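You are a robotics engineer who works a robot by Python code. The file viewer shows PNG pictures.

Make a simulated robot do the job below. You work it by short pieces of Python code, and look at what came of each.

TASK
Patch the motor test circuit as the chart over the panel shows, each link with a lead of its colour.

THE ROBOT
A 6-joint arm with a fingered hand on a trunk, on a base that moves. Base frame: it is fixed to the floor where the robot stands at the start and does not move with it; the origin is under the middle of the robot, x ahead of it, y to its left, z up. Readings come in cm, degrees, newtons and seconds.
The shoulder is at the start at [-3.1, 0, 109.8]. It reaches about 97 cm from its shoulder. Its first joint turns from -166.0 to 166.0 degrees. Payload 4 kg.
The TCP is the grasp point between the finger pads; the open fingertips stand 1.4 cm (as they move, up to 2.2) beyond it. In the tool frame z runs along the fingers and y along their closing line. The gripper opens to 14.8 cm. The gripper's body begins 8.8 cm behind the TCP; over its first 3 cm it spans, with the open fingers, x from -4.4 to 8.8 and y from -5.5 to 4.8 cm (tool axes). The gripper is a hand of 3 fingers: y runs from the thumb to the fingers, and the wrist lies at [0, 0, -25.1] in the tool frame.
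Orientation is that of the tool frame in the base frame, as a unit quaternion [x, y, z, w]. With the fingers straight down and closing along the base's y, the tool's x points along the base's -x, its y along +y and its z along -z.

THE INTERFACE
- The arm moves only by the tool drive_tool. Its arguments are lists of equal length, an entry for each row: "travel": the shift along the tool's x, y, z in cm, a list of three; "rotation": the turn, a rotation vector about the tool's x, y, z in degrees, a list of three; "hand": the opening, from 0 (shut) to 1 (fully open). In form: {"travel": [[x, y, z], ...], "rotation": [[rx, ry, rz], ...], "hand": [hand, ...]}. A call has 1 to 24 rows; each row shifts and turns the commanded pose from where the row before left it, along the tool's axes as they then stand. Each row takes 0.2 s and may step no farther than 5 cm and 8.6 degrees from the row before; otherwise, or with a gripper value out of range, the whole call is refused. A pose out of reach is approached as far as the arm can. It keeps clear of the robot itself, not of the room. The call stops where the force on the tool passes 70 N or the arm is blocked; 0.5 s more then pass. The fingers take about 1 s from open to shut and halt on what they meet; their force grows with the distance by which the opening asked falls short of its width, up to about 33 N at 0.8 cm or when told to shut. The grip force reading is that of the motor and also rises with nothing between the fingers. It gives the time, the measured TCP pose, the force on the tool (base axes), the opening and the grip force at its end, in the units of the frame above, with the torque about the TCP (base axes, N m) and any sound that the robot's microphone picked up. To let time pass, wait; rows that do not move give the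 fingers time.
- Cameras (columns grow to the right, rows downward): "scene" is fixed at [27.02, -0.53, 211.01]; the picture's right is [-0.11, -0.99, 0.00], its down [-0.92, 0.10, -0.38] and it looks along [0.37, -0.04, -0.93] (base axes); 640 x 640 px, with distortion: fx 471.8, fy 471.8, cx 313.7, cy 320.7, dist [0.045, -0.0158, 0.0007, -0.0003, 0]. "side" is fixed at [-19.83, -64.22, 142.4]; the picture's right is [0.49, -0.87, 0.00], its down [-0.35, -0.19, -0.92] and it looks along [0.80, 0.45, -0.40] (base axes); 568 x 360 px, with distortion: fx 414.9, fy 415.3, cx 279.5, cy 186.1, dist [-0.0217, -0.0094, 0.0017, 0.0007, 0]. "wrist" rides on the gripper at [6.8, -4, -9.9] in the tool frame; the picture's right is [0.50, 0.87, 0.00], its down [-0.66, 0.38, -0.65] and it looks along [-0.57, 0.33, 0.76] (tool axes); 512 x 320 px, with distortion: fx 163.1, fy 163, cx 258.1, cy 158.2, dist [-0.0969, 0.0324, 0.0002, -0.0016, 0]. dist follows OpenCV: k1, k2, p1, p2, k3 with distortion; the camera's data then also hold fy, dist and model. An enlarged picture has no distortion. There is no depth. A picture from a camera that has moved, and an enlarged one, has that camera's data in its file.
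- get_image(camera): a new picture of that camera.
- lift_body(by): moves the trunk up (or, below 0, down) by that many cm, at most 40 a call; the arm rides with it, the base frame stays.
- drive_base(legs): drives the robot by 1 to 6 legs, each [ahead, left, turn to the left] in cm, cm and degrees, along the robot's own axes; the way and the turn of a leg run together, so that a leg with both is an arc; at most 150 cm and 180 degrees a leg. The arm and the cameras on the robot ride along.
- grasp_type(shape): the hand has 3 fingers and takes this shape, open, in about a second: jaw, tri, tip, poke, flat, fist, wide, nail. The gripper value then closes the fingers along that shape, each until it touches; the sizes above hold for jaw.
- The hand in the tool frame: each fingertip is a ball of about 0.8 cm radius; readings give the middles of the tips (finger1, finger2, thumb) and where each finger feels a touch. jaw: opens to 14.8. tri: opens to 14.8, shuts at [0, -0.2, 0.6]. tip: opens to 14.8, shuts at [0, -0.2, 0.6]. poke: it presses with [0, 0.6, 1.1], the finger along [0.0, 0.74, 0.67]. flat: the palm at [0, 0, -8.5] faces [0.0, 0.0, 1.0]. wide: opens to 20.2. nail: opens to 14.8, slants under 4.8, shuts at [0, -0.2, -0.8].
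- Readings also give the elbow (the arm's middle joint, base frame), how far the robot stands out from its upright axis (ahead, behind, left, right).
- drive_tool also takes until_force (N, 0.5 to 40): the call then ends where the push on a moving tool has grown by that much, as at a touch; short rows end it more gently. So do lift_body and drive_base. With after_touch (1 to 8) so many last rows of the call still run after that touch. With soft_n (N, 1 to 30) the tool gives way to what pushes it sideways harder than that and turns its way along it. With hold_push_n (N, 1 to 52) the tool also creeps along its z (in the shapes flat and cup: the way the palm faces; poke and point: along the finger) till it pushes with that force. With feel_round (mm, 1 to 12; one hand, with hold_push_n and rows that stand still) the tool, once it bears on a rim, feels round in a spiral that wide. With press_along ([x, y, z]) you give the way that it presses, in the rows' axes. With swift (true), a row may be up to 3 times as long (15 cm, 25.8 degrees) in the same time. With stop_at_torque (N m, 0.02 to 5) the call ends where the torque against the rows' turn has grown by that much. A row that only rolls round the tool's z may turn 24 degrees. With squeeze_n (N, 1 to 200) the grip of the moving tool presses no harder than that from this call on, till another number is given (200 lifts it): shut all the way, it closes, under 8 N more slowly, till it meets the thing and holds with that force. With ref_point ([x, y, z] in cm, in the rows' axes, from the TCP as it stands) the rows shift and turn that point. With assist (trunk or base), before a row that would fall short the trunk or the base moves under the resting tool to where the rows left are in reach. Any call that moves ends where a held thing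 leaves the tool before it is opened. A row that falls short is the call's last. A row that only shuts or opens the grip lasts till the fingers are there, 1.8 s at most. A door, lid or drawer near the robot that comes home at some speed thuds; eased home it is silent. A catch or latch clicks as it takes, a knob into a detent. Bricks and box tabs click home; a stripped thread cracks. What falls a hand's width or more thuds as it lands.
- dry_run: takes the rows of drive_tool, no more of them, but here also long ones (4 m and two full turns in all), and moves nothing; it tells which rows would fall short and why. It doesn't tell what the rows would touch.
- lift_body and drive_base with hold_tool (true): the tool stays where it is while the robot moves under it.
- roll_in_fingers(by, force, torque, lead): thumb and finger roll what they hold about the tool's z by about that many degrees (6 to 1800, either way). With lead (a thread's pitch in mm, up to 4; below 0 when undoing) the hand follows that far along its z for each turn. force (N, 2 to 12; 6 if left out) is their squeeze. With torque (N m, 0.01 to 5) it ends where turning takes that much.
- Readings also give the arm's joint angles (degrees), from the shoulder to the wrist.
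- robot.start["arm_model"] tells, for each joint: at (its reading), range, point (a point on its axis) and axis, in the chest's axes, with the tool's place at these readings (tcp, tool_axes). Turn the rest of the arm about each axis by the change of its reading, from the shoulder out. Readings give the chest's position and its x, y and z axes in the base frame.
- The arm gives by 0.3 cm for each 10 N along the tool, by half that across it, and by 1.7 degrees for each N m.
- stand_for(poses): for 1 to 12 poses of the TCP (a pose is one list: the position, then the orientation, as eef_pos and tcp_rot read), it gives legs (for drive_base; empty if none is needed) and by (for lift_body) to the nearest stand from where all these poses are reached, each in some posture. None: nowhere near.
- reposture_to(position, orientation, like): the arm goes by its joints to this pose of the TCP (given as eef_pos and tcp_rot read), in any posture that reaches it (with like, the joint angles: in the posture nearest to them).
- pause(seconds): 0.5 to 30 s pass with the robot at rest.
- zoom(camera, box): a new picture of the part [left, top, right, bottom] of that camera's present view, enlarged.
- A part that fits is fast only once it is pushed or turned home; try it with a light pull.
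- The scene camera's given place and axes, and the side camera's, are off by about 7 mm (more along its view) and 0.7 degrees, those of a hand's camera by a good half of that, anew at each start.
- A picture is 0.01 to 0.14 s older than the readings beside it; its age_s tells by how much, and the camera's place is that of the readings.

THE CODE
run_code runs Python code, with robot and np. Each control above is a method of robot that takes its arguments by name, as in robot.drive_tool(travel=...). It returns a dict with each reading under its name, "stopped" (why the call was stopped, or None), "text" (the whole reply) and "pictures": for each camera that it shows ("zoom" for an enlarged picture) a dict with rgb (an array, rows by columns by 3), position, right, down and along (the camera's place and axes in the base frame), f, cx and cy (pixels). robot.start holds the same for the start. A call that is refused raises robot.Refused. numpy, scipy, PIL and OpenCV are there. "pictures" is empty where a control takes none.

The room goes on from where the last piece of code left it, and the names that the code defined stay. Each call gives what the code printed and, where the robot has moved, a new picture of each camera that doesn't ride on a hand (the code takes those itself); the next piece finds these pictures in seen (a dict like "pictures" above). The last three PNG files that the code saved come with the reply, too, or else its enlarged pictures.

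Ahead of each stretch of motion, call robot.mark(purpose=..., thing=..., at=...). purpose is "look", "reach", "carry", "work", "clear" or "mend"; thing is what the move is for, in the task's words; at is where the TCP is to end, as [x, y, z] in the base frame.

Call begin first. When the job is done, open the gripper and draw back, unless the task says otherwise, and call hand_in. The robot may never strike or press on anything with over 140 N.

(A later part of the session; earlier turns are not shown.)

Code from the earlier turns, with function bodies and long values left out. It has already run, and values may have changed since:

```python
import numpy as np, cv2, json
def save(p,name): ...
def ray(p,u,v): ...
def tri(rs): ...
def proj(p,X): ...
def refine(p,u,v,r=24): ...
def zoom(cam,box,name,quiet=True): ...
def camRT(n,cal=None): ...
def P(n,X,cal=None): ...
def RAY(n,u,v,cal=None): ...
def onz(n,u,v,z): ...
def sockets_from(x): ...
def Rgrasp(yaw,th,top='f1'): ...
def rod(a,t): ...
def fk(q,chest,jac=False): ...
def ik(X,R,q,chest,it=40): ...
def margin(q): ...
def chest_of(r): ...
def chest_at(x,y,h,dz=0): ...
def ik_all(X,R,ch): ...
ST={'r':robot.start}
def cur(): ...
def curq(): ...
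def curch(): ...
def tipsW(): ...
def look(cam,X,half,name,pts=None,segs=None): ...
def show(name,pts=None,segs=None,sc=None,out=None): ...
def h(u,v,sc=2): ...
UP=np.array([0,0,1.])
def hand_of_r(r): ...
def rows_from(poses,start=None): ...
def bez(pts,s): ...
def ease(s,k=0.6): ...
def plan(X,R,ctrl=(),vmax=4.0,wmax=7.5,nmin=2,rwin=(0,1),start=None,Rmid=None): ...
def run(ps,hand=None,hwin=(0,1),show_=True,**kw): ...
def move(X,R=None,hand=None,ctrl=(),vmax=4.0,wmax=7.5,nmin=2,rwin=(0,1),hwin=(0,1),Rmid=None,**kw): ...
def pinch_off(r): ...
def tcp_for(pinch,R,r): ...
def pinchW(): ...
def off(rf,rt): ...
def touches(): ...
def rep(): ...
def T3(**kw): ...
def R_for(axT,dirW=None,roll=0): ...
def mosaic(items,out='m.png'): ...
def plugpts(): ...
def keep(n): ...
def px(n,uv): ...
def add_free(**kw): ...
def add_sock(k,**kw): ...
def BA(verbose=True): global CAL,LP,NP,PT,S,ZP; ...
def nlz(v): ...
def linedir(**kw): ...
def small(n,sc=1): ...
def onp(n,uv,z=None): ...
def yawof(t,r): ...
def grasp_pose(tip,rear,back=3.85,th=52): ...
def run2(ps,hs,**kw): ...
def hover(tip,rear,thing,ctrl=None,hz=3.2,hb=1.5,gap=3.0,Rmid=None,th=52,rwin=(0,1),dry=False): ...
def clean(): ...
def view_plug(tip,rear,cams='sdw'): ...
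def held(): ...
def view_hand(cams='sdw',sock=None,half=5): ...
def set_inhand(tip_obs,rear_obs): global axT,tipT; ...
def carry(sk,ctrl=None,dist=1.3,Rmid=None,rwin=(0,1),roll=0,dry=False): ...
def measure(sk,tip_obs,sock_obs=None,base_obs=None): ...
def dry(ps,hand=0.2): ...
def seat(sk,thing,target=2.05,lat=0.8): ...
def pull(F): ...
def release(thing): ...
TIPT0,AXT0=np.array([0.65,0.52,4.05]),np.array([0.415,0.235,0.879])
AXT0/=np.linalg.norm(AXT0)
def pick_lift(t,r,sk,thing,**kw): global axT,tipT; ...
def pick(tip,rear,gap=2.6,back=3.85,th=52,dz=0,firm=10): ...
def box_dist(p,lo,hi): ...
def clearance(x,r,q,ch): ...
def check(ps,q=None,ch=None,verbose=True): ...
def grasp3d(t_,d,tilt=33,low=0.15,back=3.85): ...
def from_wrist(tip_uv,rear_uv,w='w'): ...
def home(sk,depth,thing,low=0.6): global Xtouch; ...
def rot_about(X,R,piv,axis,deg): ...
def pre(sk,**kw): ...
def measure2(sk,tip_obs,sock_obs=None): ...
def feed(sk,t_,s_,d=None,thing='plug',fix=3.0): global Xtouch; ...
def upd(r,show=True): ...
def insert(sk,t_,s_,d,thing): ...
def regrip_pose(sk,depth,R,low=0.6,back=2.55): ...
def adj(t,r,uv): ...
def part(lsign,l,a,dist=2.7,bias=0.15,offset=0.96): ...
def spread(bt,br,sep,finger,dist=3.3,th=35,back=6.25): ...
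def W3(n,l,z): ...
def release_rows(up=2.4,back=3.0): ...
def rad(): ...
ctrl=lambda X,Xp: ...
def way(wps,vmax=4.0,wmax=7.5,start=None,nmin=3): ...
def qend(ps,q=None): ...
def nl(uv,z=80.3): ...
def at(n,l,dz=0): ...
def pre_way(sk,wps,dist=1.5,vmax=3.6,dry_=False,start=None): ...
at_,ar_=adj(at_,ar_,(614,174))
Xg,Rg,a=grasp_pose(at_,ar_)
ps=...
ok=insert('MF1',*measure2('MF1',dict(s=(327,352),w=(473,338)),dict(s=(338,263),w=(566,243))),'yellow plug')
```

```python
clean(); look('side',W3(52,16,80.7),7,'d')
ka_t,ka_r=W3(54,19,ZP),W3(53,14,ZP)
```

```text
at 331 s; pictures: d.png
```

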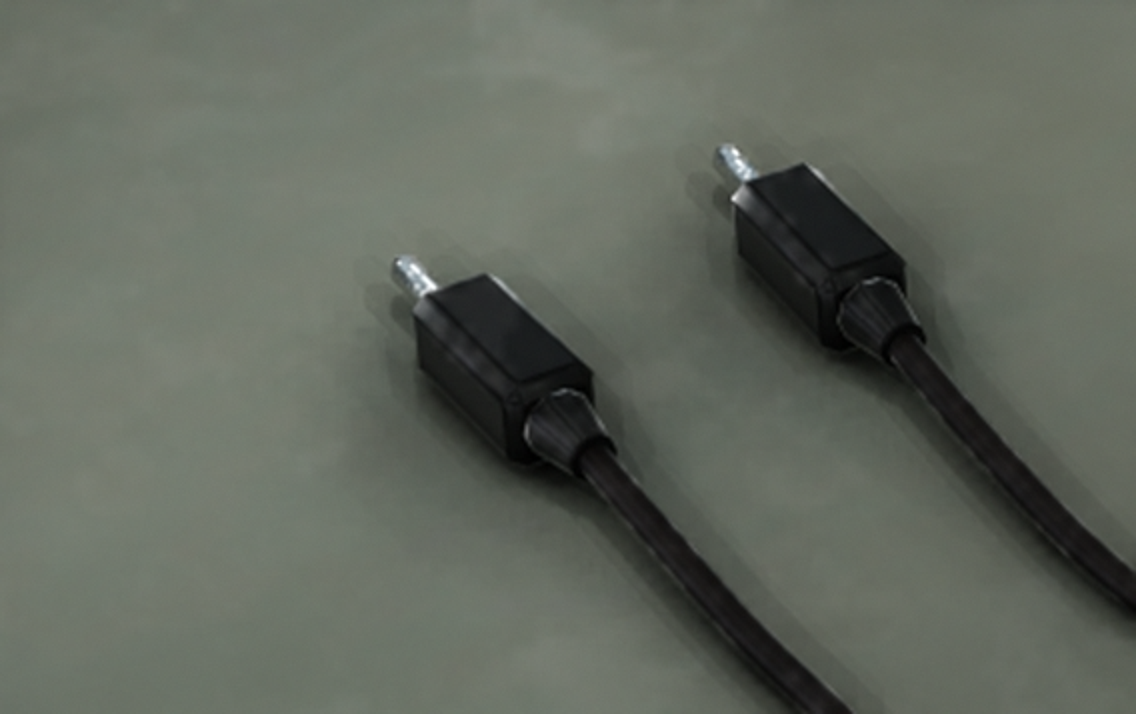

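```python
ka_t,ka_r=onp('d',(724,150)),onp('d',(904,345)); kb_t,kb_r=onp('d',(401,262)),onp('d',(595,458))
for t,r in[(ka_t,ka_r),(kb_t,kb_r)]: print(nlz(t).round(2),nlz(r).round(2),np.linalg.norm(t-r).round(2),yawof(t,r))
def hover_way(tip,rear,thing,wps,hz=2.6,hb=0.5,dry_=False,gap=None,vmax=4.2,th=52):
    Xg,Rg,a=grasp_pose(tip,rear,th=th)
    w=[(x,Rg if r is None else r) for x,r in wps(Xg,a)]+[(Xg+UP*hz-a*hb,Rg)]
    ps=way(w,vmax=vmax,wmax=7.8); ok=check(ps)
    if dry_: return ps
    assert ok
    robot.mark(purpose='reach',thing=thing,at=Xg.tolist())
    r=run(ps,hand=None if gap is None else gap/14.8); print(rad()); return r
wp=lambda Xg,a:[(W3(72,15,99),Rgrasp(2,55)),(W3(62,14,95),Rgrasp(42,53)),(Xg+UP*6-a*1.0+NP*0.7,None)]
hover_way(ka_t,ka_r,'black plug',wp); clean(); view_plug(ka_t,ka_r,'w')
```

```text
[54.7  17.89 80.73] [53.22 12.55 80.73] 5.54 63.273771118309774
[50.34 18.8  80.73] [49.14 13.39 80.73] 5.54 66.25534865603387
plan: n 14 err 0.0 margin 4 maxstep 19 min|J6| 31 q [ 10.  35. 141. -82. -54.  55.] clear (np.float64(6.3), 'table:2', 13)
t 333.9 pos [55.35, 3.11, 84.32] F [0.2, -0.5, -0.3] gap 2.79 grip 0.0  
[2.12, 2.19, 2.21]
at 334 s; pictures: scene, side, w.png
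```

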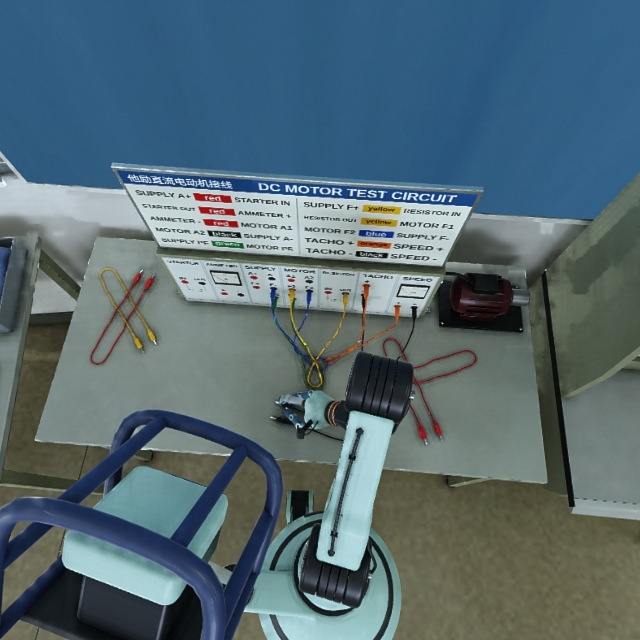

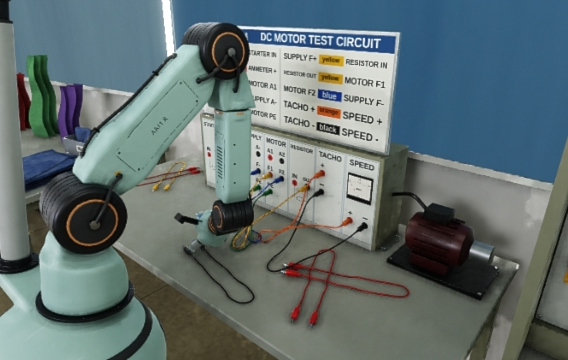

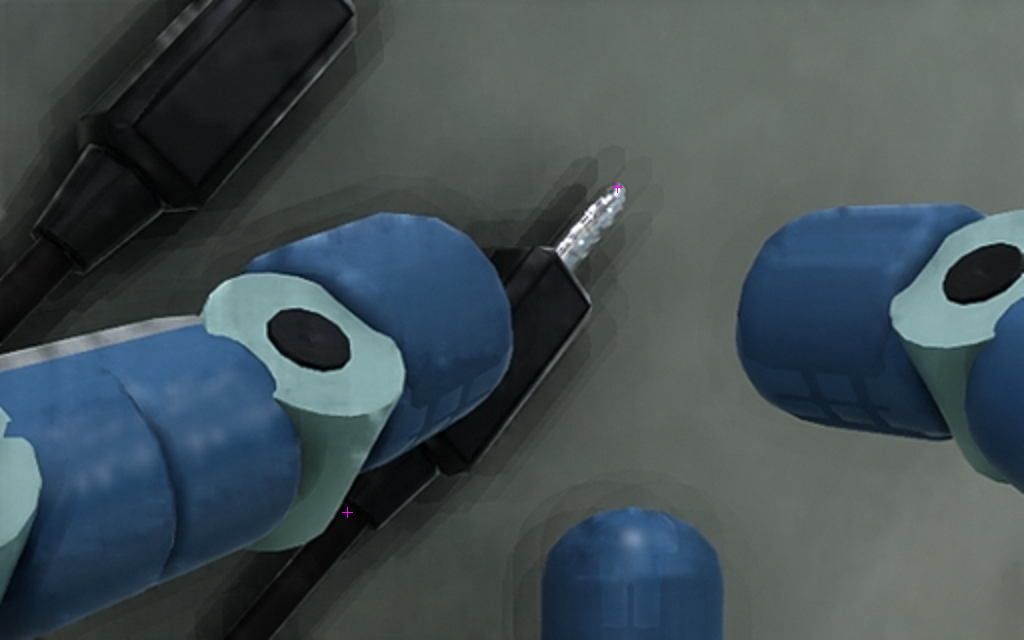

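```python
ka_t,ka_r=adj(ka_t,ka_r,(621,186))
Xg,Rg,a=grasp_pose(ka_t,ka_r)
wp=lambda Xp:[(Xg+UP*4+NP*0.7,Rg),(W3(62,13,95),Rgrasp(42,54)),(Xp-NP*7+UP*1.5,Rgrasp(0,57)),(Xp-NP*2.5+UP*0.4,None)]
tipT,axT=TIPT0.copy(),AXT0.copy()
pre_way('MA2',wp,dry_=True,start=(Xg,Rg))
if pick_lift(ka_t,ka_r,'MA2','black plug',firm=17,gap=2.7):
    pre_way('MA2',wp); clean(); view_hand('sw',sock='MA2')
```

```text
adj [0.04 0.04 0.  ]
plan: n 17 err 0.0 margin 5 maxstep 17 min|J6| 32 q [-17.  19. 128.  26. -39.  45.] clear (np.float64(4.5), 'table:2', 0)
t 334.8 pos [55.42, 3.56, 82.17] F [-0.2, 0.9, 2.5] gap 2.81 grip 0.0  
t 336.9 pos [55.31, 3.41, 81.79] F [-1.3, 1.6, 9.3] gap 1.21 grip 2.5  
tipsW [[55.67, 4.2, 81.94], [56.55, 2.84, 80.97], [54.4, 3.84, 81.14]]
touchW [[55.77, 4.26, 81.31], [56.19, 3.12, 80.89], [54.71, 4.01, 80.4]]
t 337.4 pos [55.3, 3.37, 81.61] F [-0.8, 1.3, 8.9] gap 1.17 grip 17.4  
tipsW [[55.65, 4.16, 81.76], [56.43, 2.92, 80.99], [54.45, 3.75, 80.99]]
touchW [[56.03, 4.41, 81.13], [55.96, 3.06, 81.0], [54.93, 3.59, 80.92]]
err [-0.18  0.07 -0.07]
picked True
plan: n 17 err 0.0 margin 5 maxstep 17 min|J6| 32 q [-17.  19. 127.  26. -39.  45.] clear (np.float64(4.4), 'table:2', 0)
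t 341.2 pos [78.77, -4.59, 99.74] F [0.3, -1.0, -0.2] gap 1.18 grip 12.3  
gap 1.18 grip 12.3
at 341 s; pictures: scene, side, s.png, w.png
```

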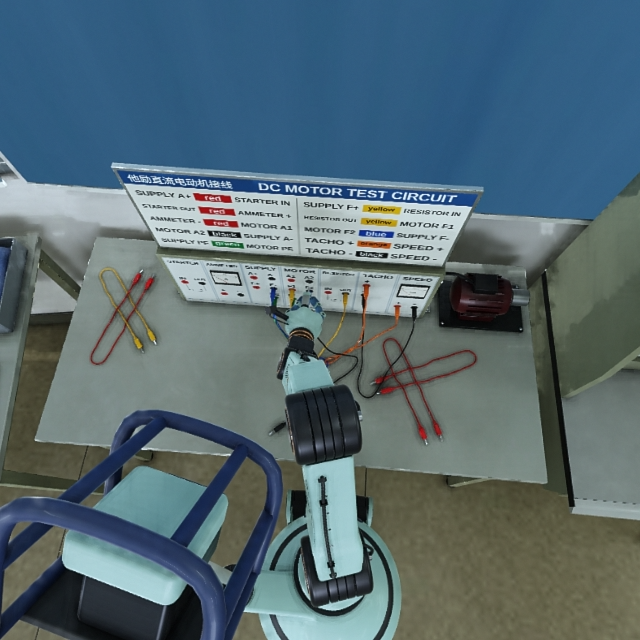

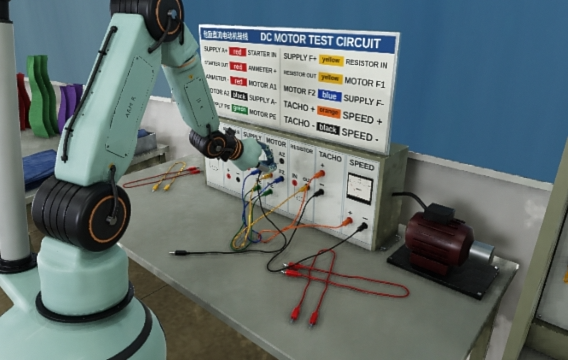

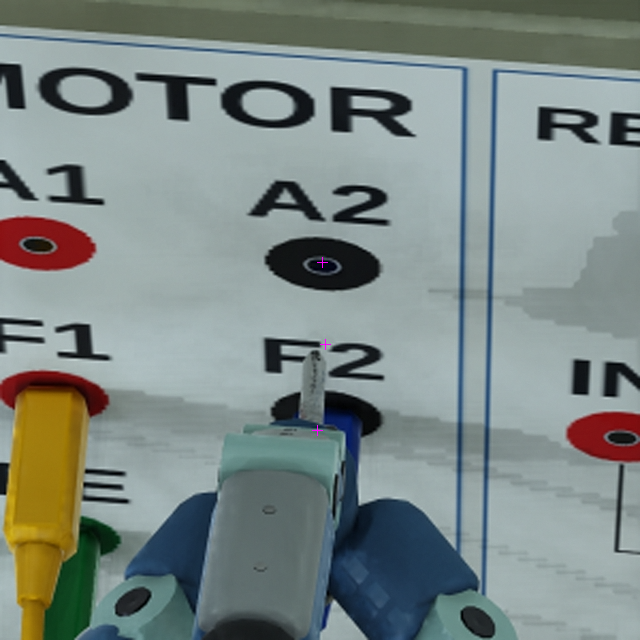

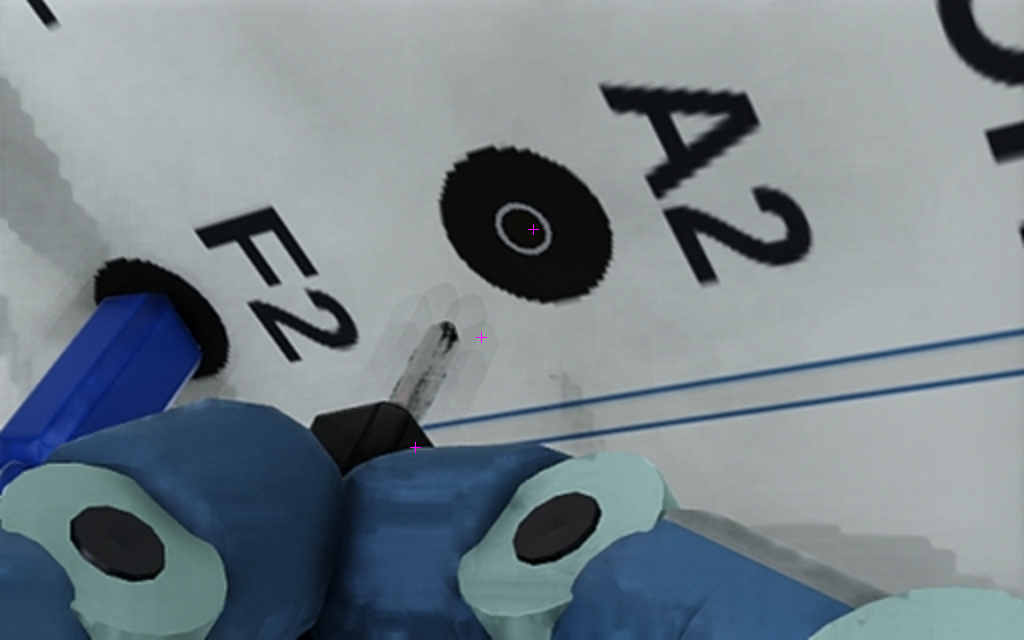

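```python
ok=insert('MA2',*measure2('MA2',dict(s=(316,349),w=(449,324)),dict(s=(323,265),w=(524,228))),'black plug'); print(ok)
if ok: release('black plug in MOTOR A2')
clean(); look('scene',W3(48,17,81),8,'s'); look('side',W3(49,16,81),9,'d'); look('wrist',S['MA2']-NP*2,7,'w')
```

```text
tip-sock [-1.45 -0.01 -0.27] res [0. 0.] [0.01 0.01] dev [ 0.05  0.   -0.15] behind 3.94 dir(l,z) [ 1.4 -6.9]
feed: depth [ 1.06  0.22 -0.02] F [-2.4 -0.3  1.4] stop True gap 1.19 tips [[-2.69, 0.28, 0.86], [-3.03, -0.81, 0.09], [-2.84, 1.3, 0.12]]
regrip shift [-0.31 -0.3  -0.68]
t 345.9 pos [80.77, -4.95, 98.71] F [-0.2, -0.1, 0.0] gap 2.44 grip 0.2  
t 347.4 pos [81.0, -4.87, 98.82] F [2.7, 0.0, 1.0] gap 0.98 grip 24.0  
tips [[-2.41, 0.19, 0.81], [-2.85, -0.96, -0.51], [-2.91, 1.2, -0.57]]
t 348.9 pos [81.77, -5.09, 99.01] F [-8.8, 3.2, 2.9] gap 0.98 grip 23.7 ['heard: snap'] 
depth [ 1.78 -0.07  0.04] F [-9.3  1.4  2.9]
t 350.4 pos [81.72, -5.09, 99.0] F [0.0, 1.4, 3.2] gap 0.98 grip 24.0  
pull depth [ 1.73 -0.08  0.03] F [-0.3  1.4  3.2]
True
t 352.6 pos [78.52, -4.51, 101.38] F [-0.4, 0.1, -0.5] gap 2.72 grip 0.1
at 353 s; pictures: scene, side, s.png, d.png, w.png
```

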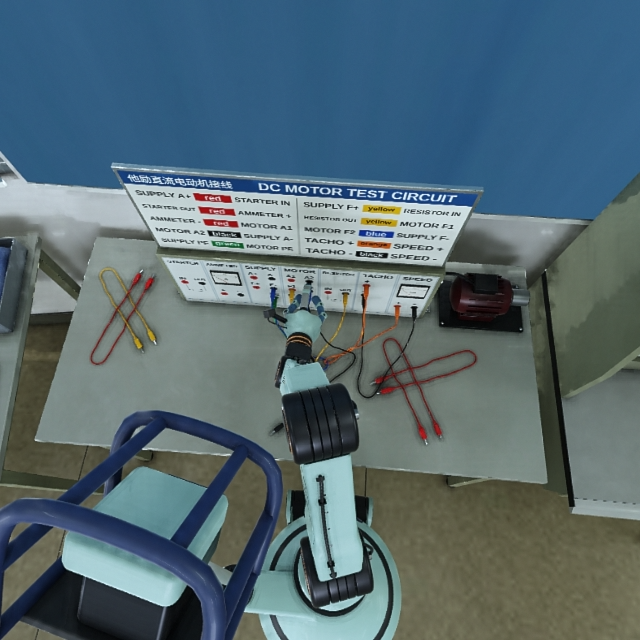

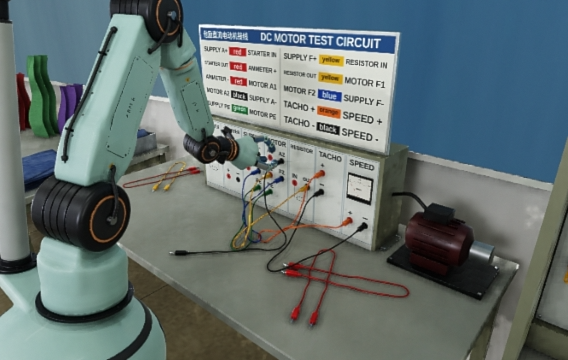

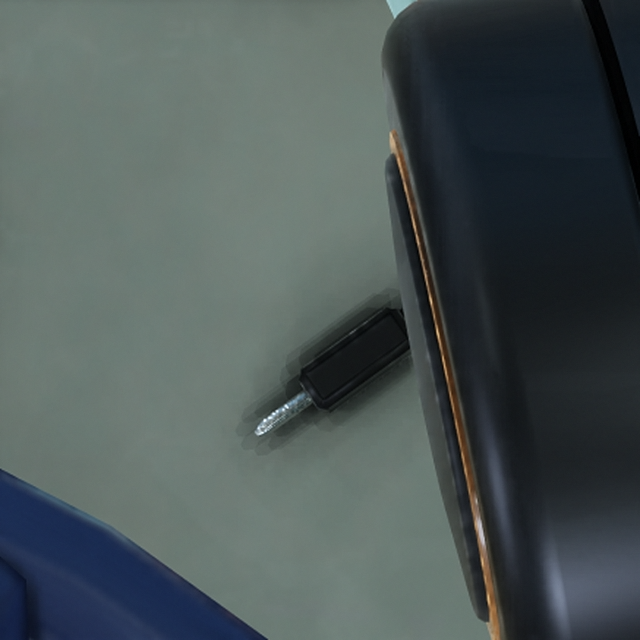

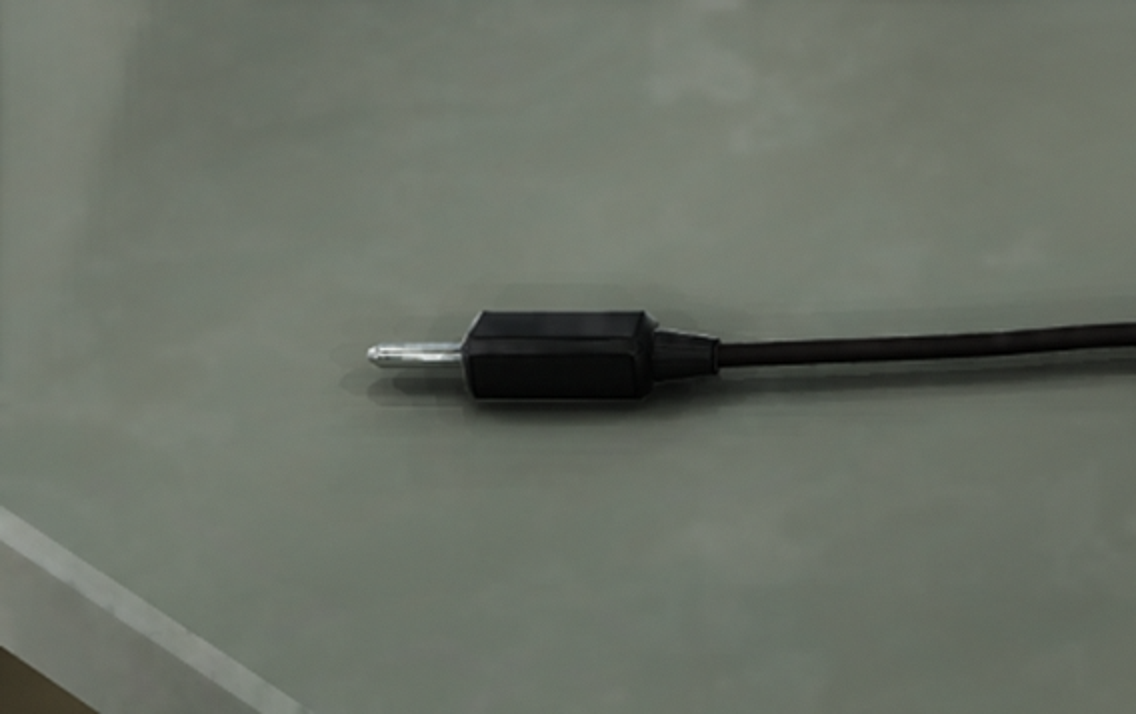

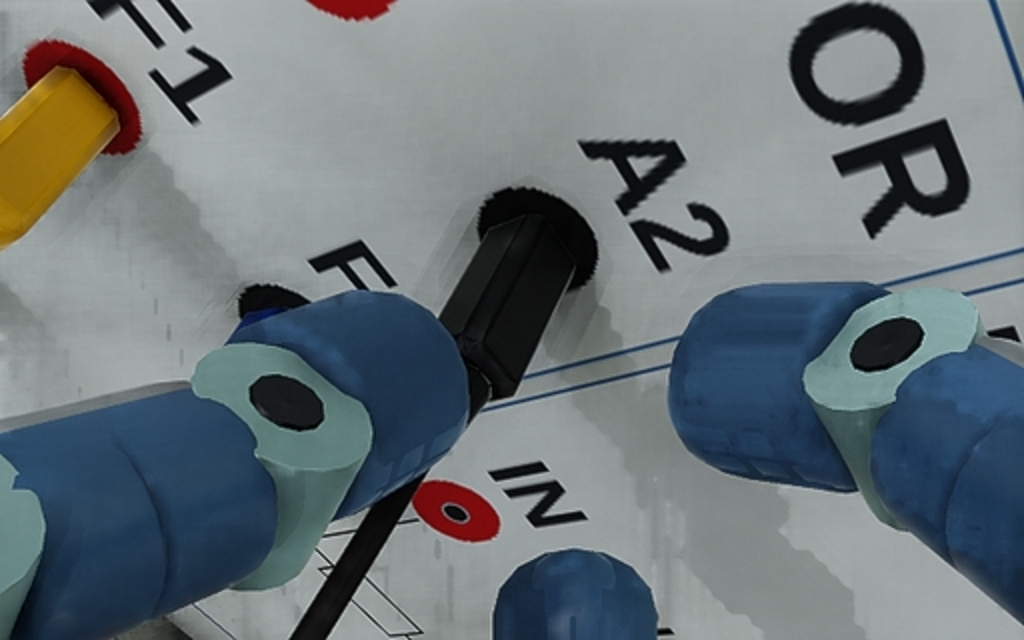

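```python
kb_t=(onp('s',(256,434))+onp('d',(368,354)))/2; kb_r=onp('d',(719,356)); print(nlz(onp('s',(256,434))).round(2),nlz(kb_t).round(2),nlz(kb_r).round(2),np.linalg.norm(kb_t-kb_r).round(2),yawof(kb_t,kb_r))
wp=lambda Xg,a:[(W3(73,12,105),Rgrasp(8,57)),(W3(62,15,100),Rgrasp(58,54)),(Xg+UP*7-a*2.0,Rgrasp(yawof(kb_t,kb_r)-10,52))]
ps=hover_way(kb_t,kb_r,'black plug',wp,dry_=True); dry(ps)
```

```text
[45.8  18.53 80.73] [45.77 18.56 80.73] [49.39 14.3  80.73] 5.58 119.08775888931163
plan: n 20 err 0.0 margin 13 maxstep 23 min|J6| 26 q [   0.   39.  118. -137.  -62.   72.] clear (np.float64(6.3), 'table:2', 19)
every row is in reach
fingertips at the last pose, as now bent (base frame): [[49.7, 7.0, 85.6], [52.4, 6.2, 83.1], [49.2, 4.4, 83.1]]
at 353 s; pictures: scene, side
```

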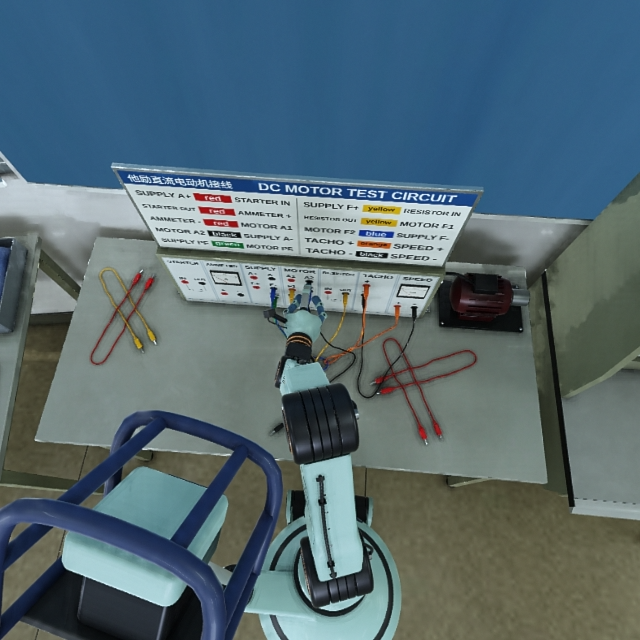

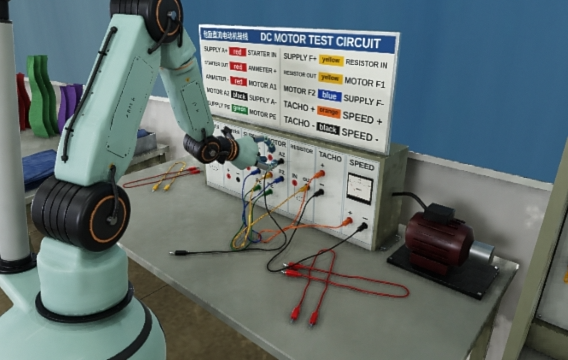

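```python
hover_way(kb_t,kb_r,'second black plug',wp); clean(); view_plug(kb_t,kb_r,'w')
```

```text
plan: n 20 err 0.0 margin 13 maxstep 23 min|J6| 26 q [   0.   39.  118. -137.  -62.   72.] clear (np.float64(6.3), 'table:2', 19)
t 356.9 pos [50.78, 5.4, 84.28] F [0.3, 1.2, -0.1] gap 2.73 grip 0.0  
[2.15, 2.09, 2.02]
at 357 s; pictures: scene, side, w.png
```

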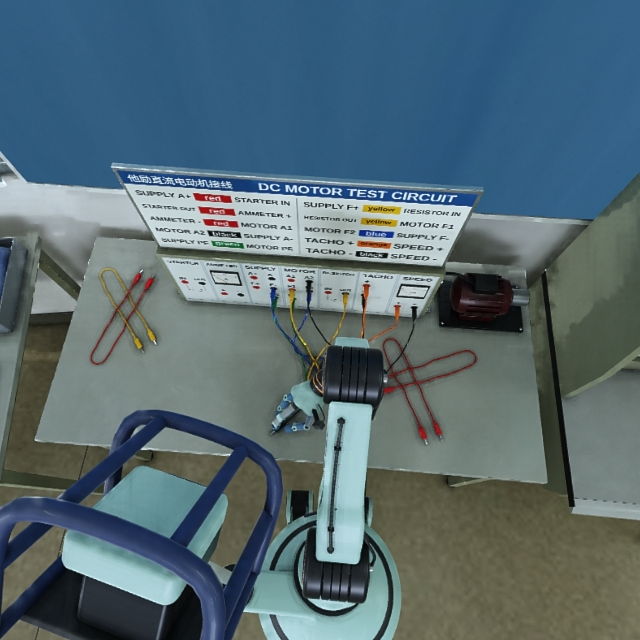

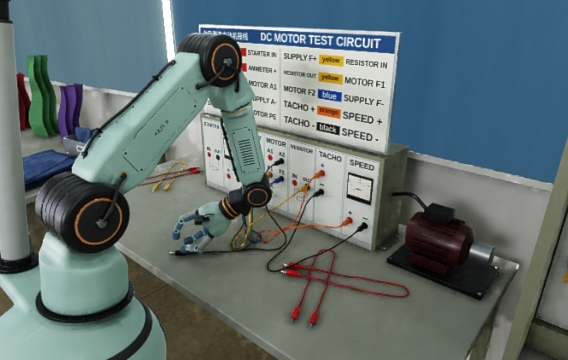

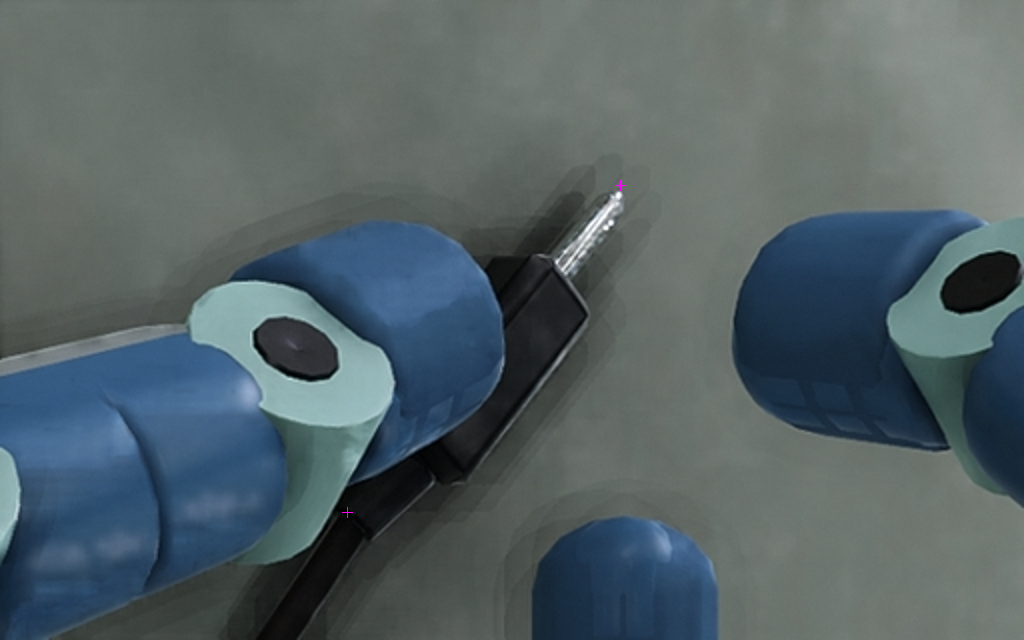

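```python
kb_t,kb_r=adj(kb_t,kb_r,(620,192))
Xg,Rg,a=grasp_pose(kb_t,kb_r)
wp=lambda Xp:[(Xg+UP*4+NP*0.5,Rg),(W3(56,22,96),Rgrasp(72,54)),(W3(67,24,104),Rgrasp(22,58)),(Xp-NP*5.5+UP*2,Rgrasp(-8,57)),(Xp-NP*2.3+UP*0.4,None)]
tipT,axT=TIPT0.copy(),AXT0.copy()
ps=pre_way('SA-',wp,dry_=True,start=(Xg,Rg)); dry([(Xg,Rg)]+ps)
```

```text
adj [ 0.08 -0.02 -0.  ]
plan: n 25 err 0.0 margin 9 maxstep 18 min|J6| 28 q [-30.  23. 120.  46. -41.  33.] clear (np.float64(4.5), 'table:2', 0)
every row is in reach
fingertips at the last pose, as now bent (base frame): [[82.1, 5.2, 101.5], [80.3, 3.6, 98.7], [81.0, 7.2, 98.7]]
at 357 s; pictures: scene, side
```

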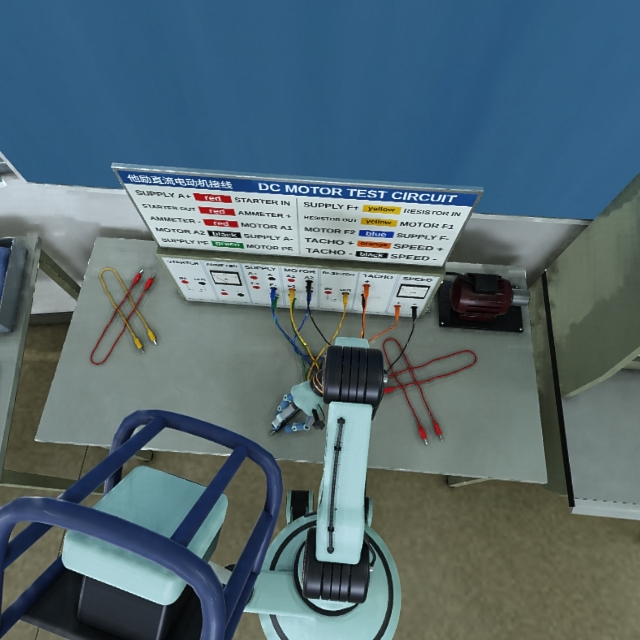

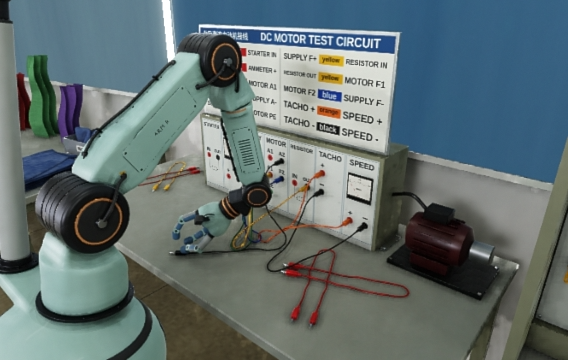

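```python
if pick_lift(kb_t,kb_r,'SA-','second black plug',firm=17,gap=2.7):
    pre_way('SA-',wp); clean(); view_hand('sw',sock='SA-')
```

```text
t 357.9 pos [50.33, 5.79, 82.22] F [0.0, -0.2, 0.1] gap 2.73 grip 0.0  
t 359.7 pos [50.33, 5.99, 81.71] F [-1.2, -1.5, 9.5] gap 1.15 grip 2.6  
tipsW [[49.84, 6.64, 82.0], [51.43, 6.68, 80.93], [49.37, 5.39, 80.92]]
touchW [[49.67, 6.71, 81.22], [50.9, 6.35, 80.83], [49.52, 5.83, 80.34]]
t 360.4 pos [50.38, 6.04, 81.71] F [-0.2, 1.0, 7.5] gap 1.19 grip 17.2  
tipsW [[49.92, 6.69, 81.81], [51.4, 6.74, 81.08], [49.43, 5.58, 80.99]]
touchW [[49.64, 7.08, 81.15], [50.83, 6.43, 81.01], [49.77, 5.75, 80.93]]
err [ 0.12 -0.02  0.03]
picked True
plan: n 25 err 0.0 margin 9 maxstep 18 min|J6| 28 q [-30.  23. 120.  46. -41.  33.] clear (np.float64(4.5), 'table:2', 0)
t 366.4 pos [80.69, 5.42, 99.65] F [-0.4, -0.5, -0.9] gap 1.18 grip 11.4  
gap 1.18 grip 11.4
at 366 s; pictures: scene, side, s.png, w.png
```

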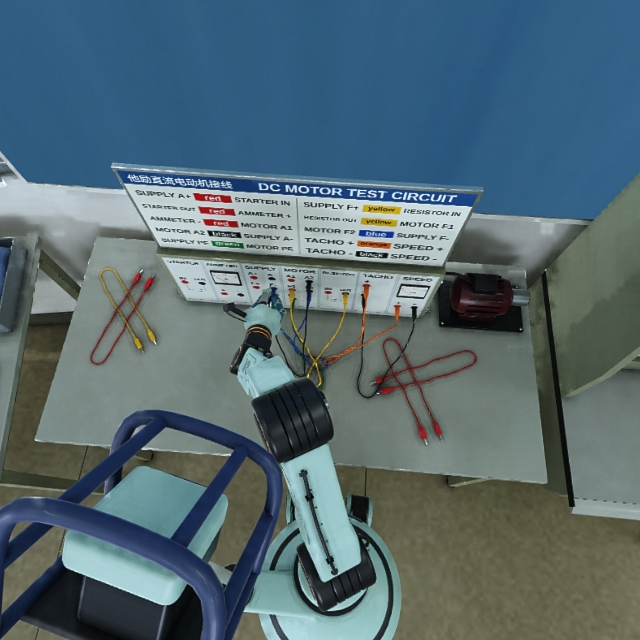

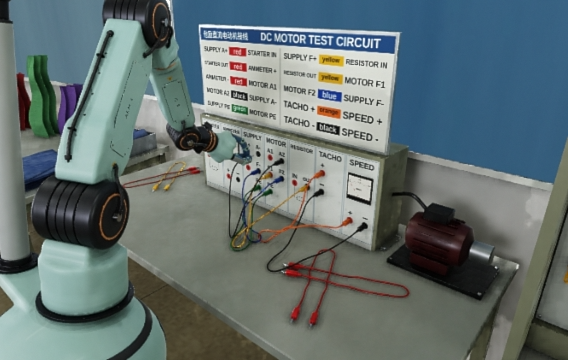

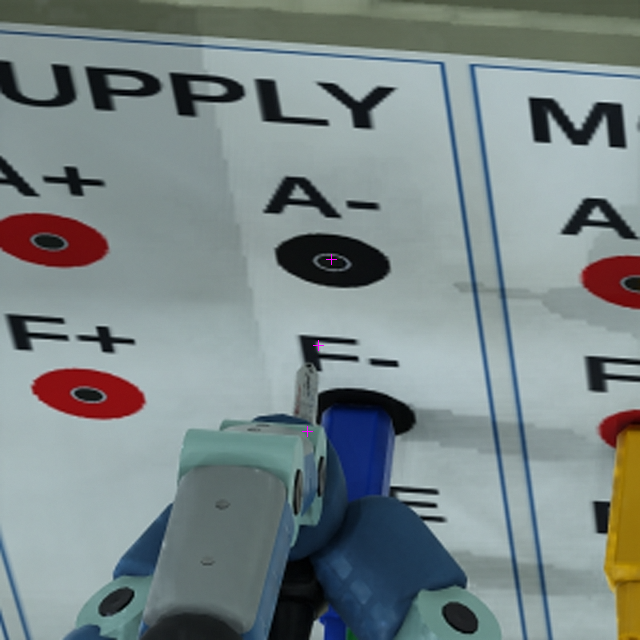

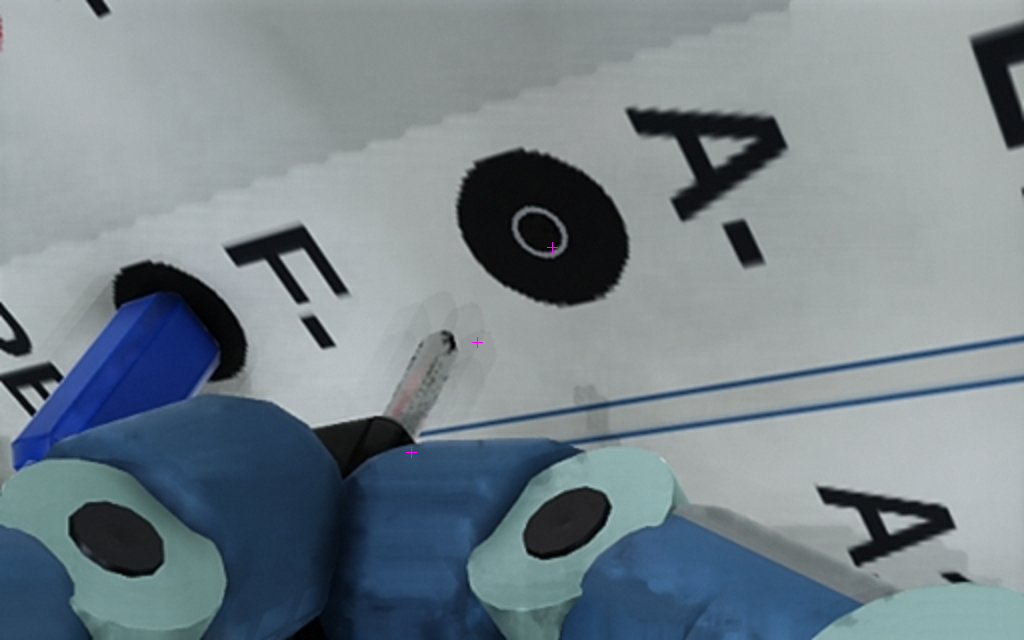

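```python
ok=insert('SA-',*measure2('SA-',dict(s=(308,364),w=(448,333)),dict(s=(332,262),w=(540,232))),'black plug'); print(ok)
if ok: release('black plug in SUPPLY A-')
clean(); look('scene',W3(60.5,-12,80.5),9,'s'); look('side',W3(60.5,-12,80.5),10,'d'); look('wrist',S['SA-']-NP*2,7,'w')
```

```text
tip-sock [-1.84  0.2  -0.17] res [0.08 0.08] [0.08 0.08] dev [ 0.13  0.06 -0.21] behind 3.67 dir(l,z) [ 1.  -6.5]
feed: depth [1.01 0.01 0.04] F [-3.2 -0.3  2.1] stop True gap 1.17 tips [[-2.38, 0.26, 0.9], [-2.55, -1.04, 0.15], [-2.53, 1.18, 0.11]]
regrip shift [-0.65 -0.08 -0.6 ]
t 371.2 pos [82.65, 4.68, 98.73] F [-0.4, 0.0, -0.4] gap 2.55 grip 0.0  
t 372.7 pos [82.75, 4.7, 98.86] F [1.9, 0.3, 2.6] gap 1.08 grip 20.8  
tips [[-2.63, -0.15, 0.75], [-2.99, -1.05, -0.3], [-3.08, 1.15, -0.61]]
t 374.5 pos [83.53, 4.7, 99.11] F [-10.1, 1.7, 3.5] gap 1.14 grip 23.6 ['heard: snap'] 
depth [1.7  0.15 0.1 ] F [-10.2  -0.3   3.5]
t 376.1 pos [83.51, 4.55, 99.05] F [1.7, 0.6, 2.4] gap 1.13 grip 24.2  
pull depth [1.7  0.   0.04] F [1.6 0.9 2.4]
True
t 378.2 pos [80.36, 5.33, 101.46] F [0.3, 1.5, 0.5] gap 2.6 grip 0.1
at 378 s; pictures: scene, side, s.png, d.png, w.png
```

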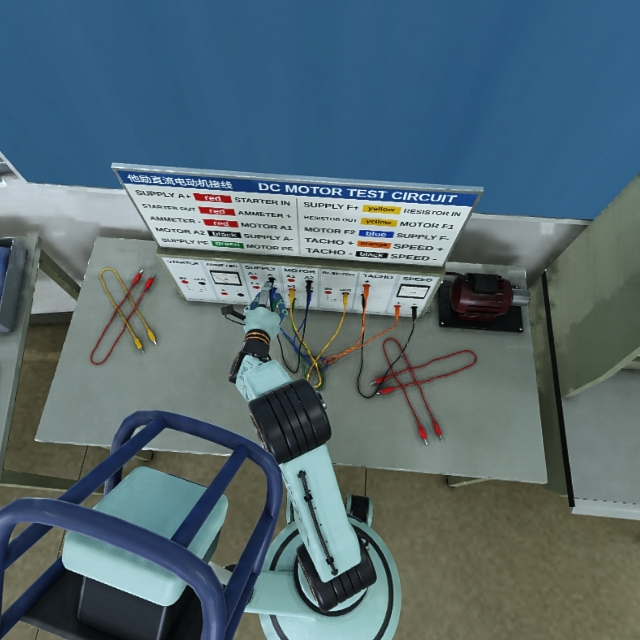

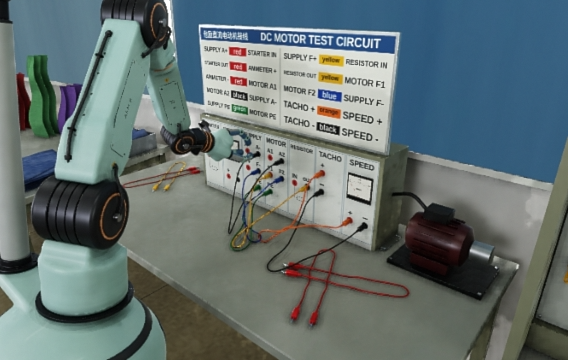

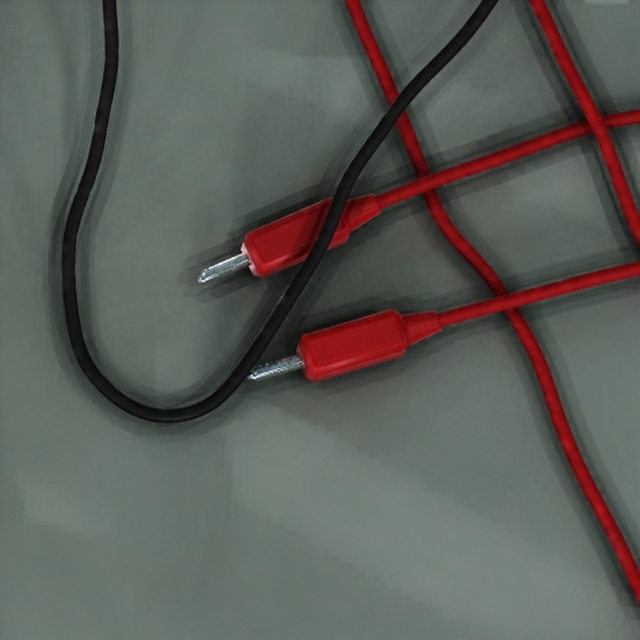

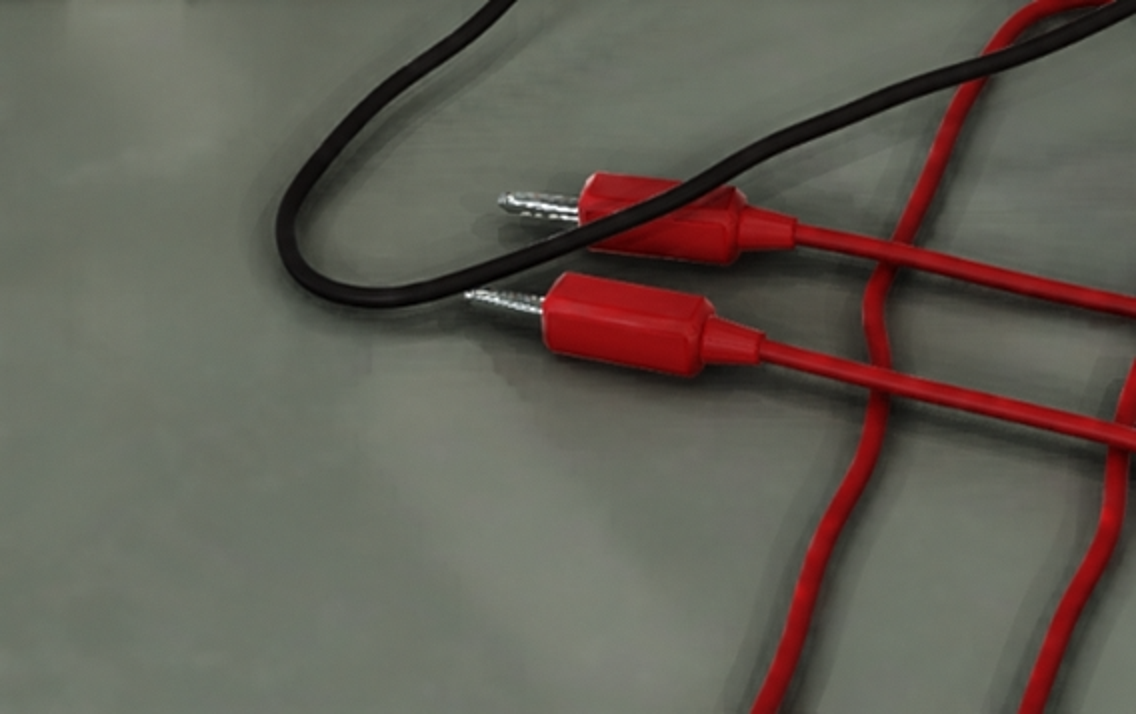

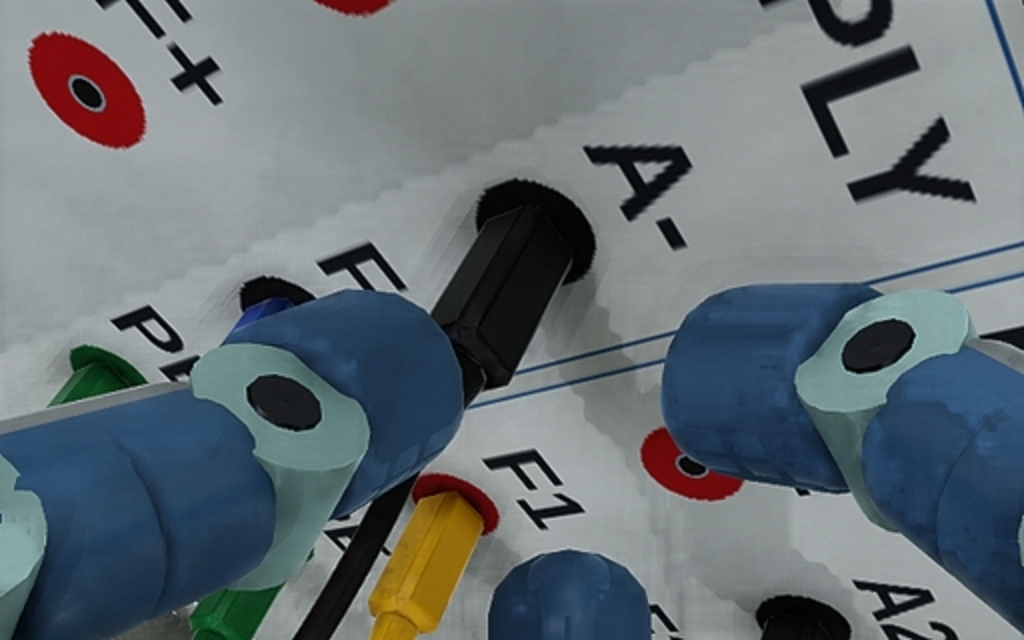

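```python
r2b_t,e=T3(s=(247,378),d=(466,294)); r2b_r,e2=T3(s=(440,320),d=(760,348)); print(nlz(r2b_t).round(2),nlz(r2b_r).round(2),e,e2,np.linalg.norm(r2b_t-r2b_r),yawof(r2b_t,r2b_r))
r2b_t[2]=ZP; r2b_r[2]=ZP
wp=lambda Xg,a:[(W3(73,17,105),Rgrasp(5,58)),(W3(66,2,101),Rgrasp(45,53)),(Xg+UP*8-a*1.2,Rgrasp(88,48))]
ps=hover_way(r2b_t,r2b_r,'red plug',wp,dry_=True,th=47,hz=2.2)
if check(ps):
    hover_way(r2b_t,r2b_r,'red plug',wp,th=47,hz=2.2); clean(); view_plug(r2b_t,r2b_r,'sw')
```

```text
[59.24 -9.63 80.68] [ 61.21 -14.89  80.93] [np.float64(0.0030736553206844133), np.float64(0.003073655320689328)] [np.float64(0.059614150629309436), np.float64(0.05961415062930338)] 5.6187802851200574 99.34312787724639
plan: n 18 err 0.0 margin 12 maxstep 31 min|J6| 24 q [  32.   51.   85. -150.  -80.   78.] clear (np.float64(6.6), 'table:2', 17)
plan: n 18 err 0.0 margin 12 maxstep 31 min|J6| 24 q [  32.   51.   85. -150.  -80.   78.] clear (np.float64(6.6), 'table:2', 17)
plan: n 18 err 0.0 margin 12 maxstep 31 min|J6| 24 q [  32.   51.   85. -150.  -80.   78.] clear (np.float64(6.6), 'table:2', 17)
t 382.3 pos [57.08, -25.39, 83.83] F [0.5, 0.0, 0.9] gap 2.6 grip 0.1  
[2.22, 2.11, 2.09]
at 382 s; pictures: scene, side, s.png, w.png
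```

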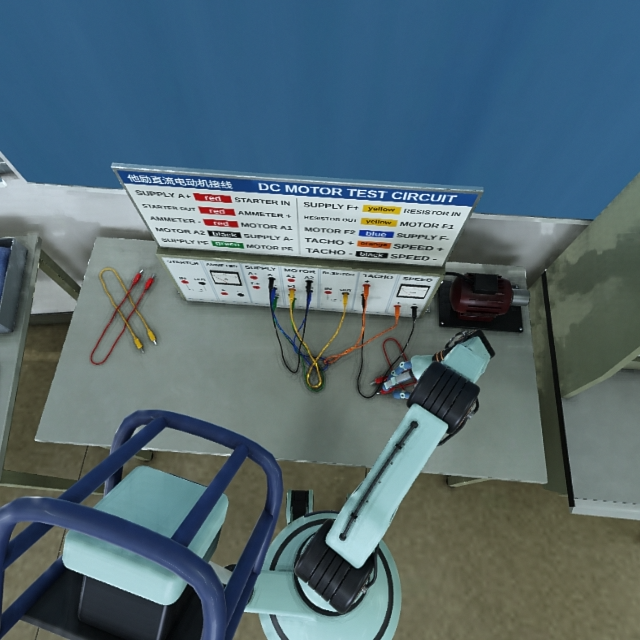

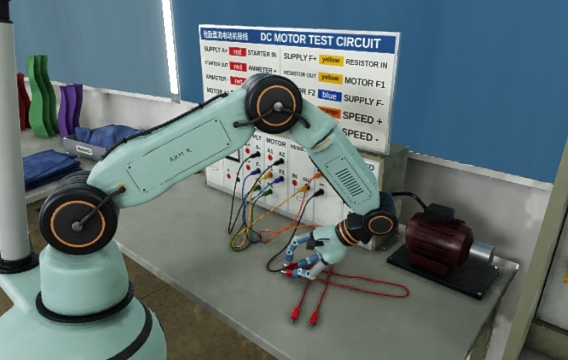

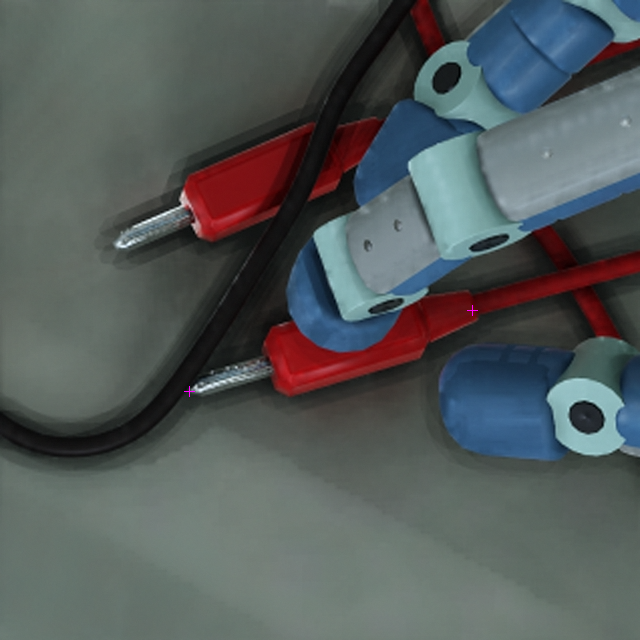

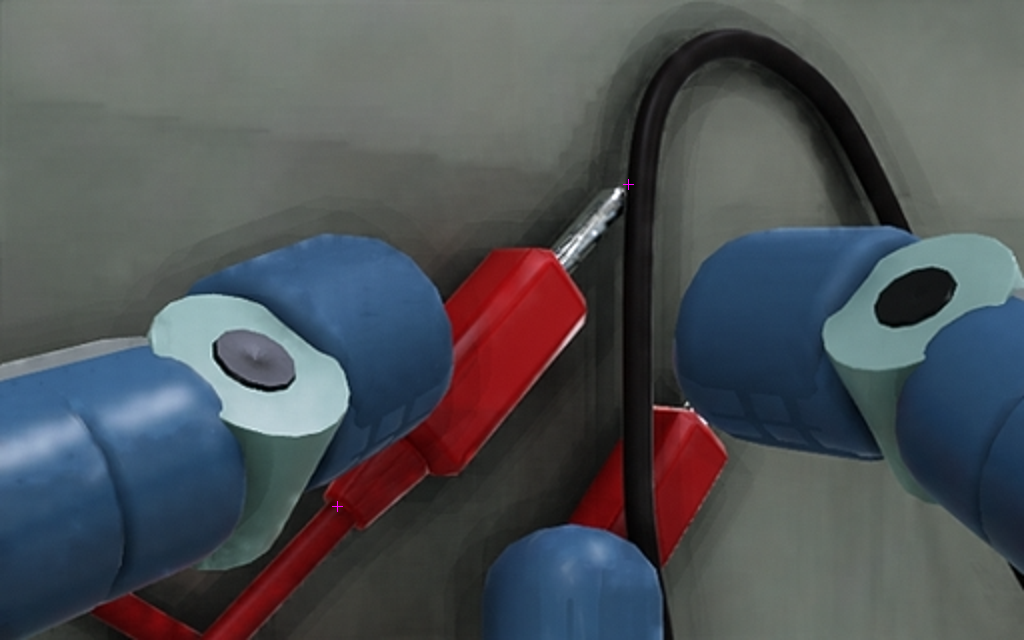

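```python
Xg,Rg,a=grasp_pose(r2b_t,r2b_r,th=47); lf=np.cross(UP,a)
ps=[(Xg+UP*z+lf*s+a*f,Rg) for z,s,f in [(1.7,0.1,-0.3),(1.2,0.3,-0.1),(0.9,0.55,0.1),(0.8,1.0,0.25),(0.75,1.5,0.4),(0.75,1.9,0.5),(0.75,1.9,0.5)]]
run(ps); rep(); clean(); view_plug(r2b_t+lf*1.4,r2b_r+lf*1.4,'sdw')
```

```text
t 384.0 pos [54.98, -24.43, 82.63] F [0.0, -0.8, 0.8] gap 2.6 grip 0.1  
tipsW [[54.71, -22.5, 83.85], [56.83, -24.38, 81.43], [53.21, -24.97, 81.48]]
touchW [None, None, None]
at 384 s; pictures: scene, side, s.png, d.png, w.png
```

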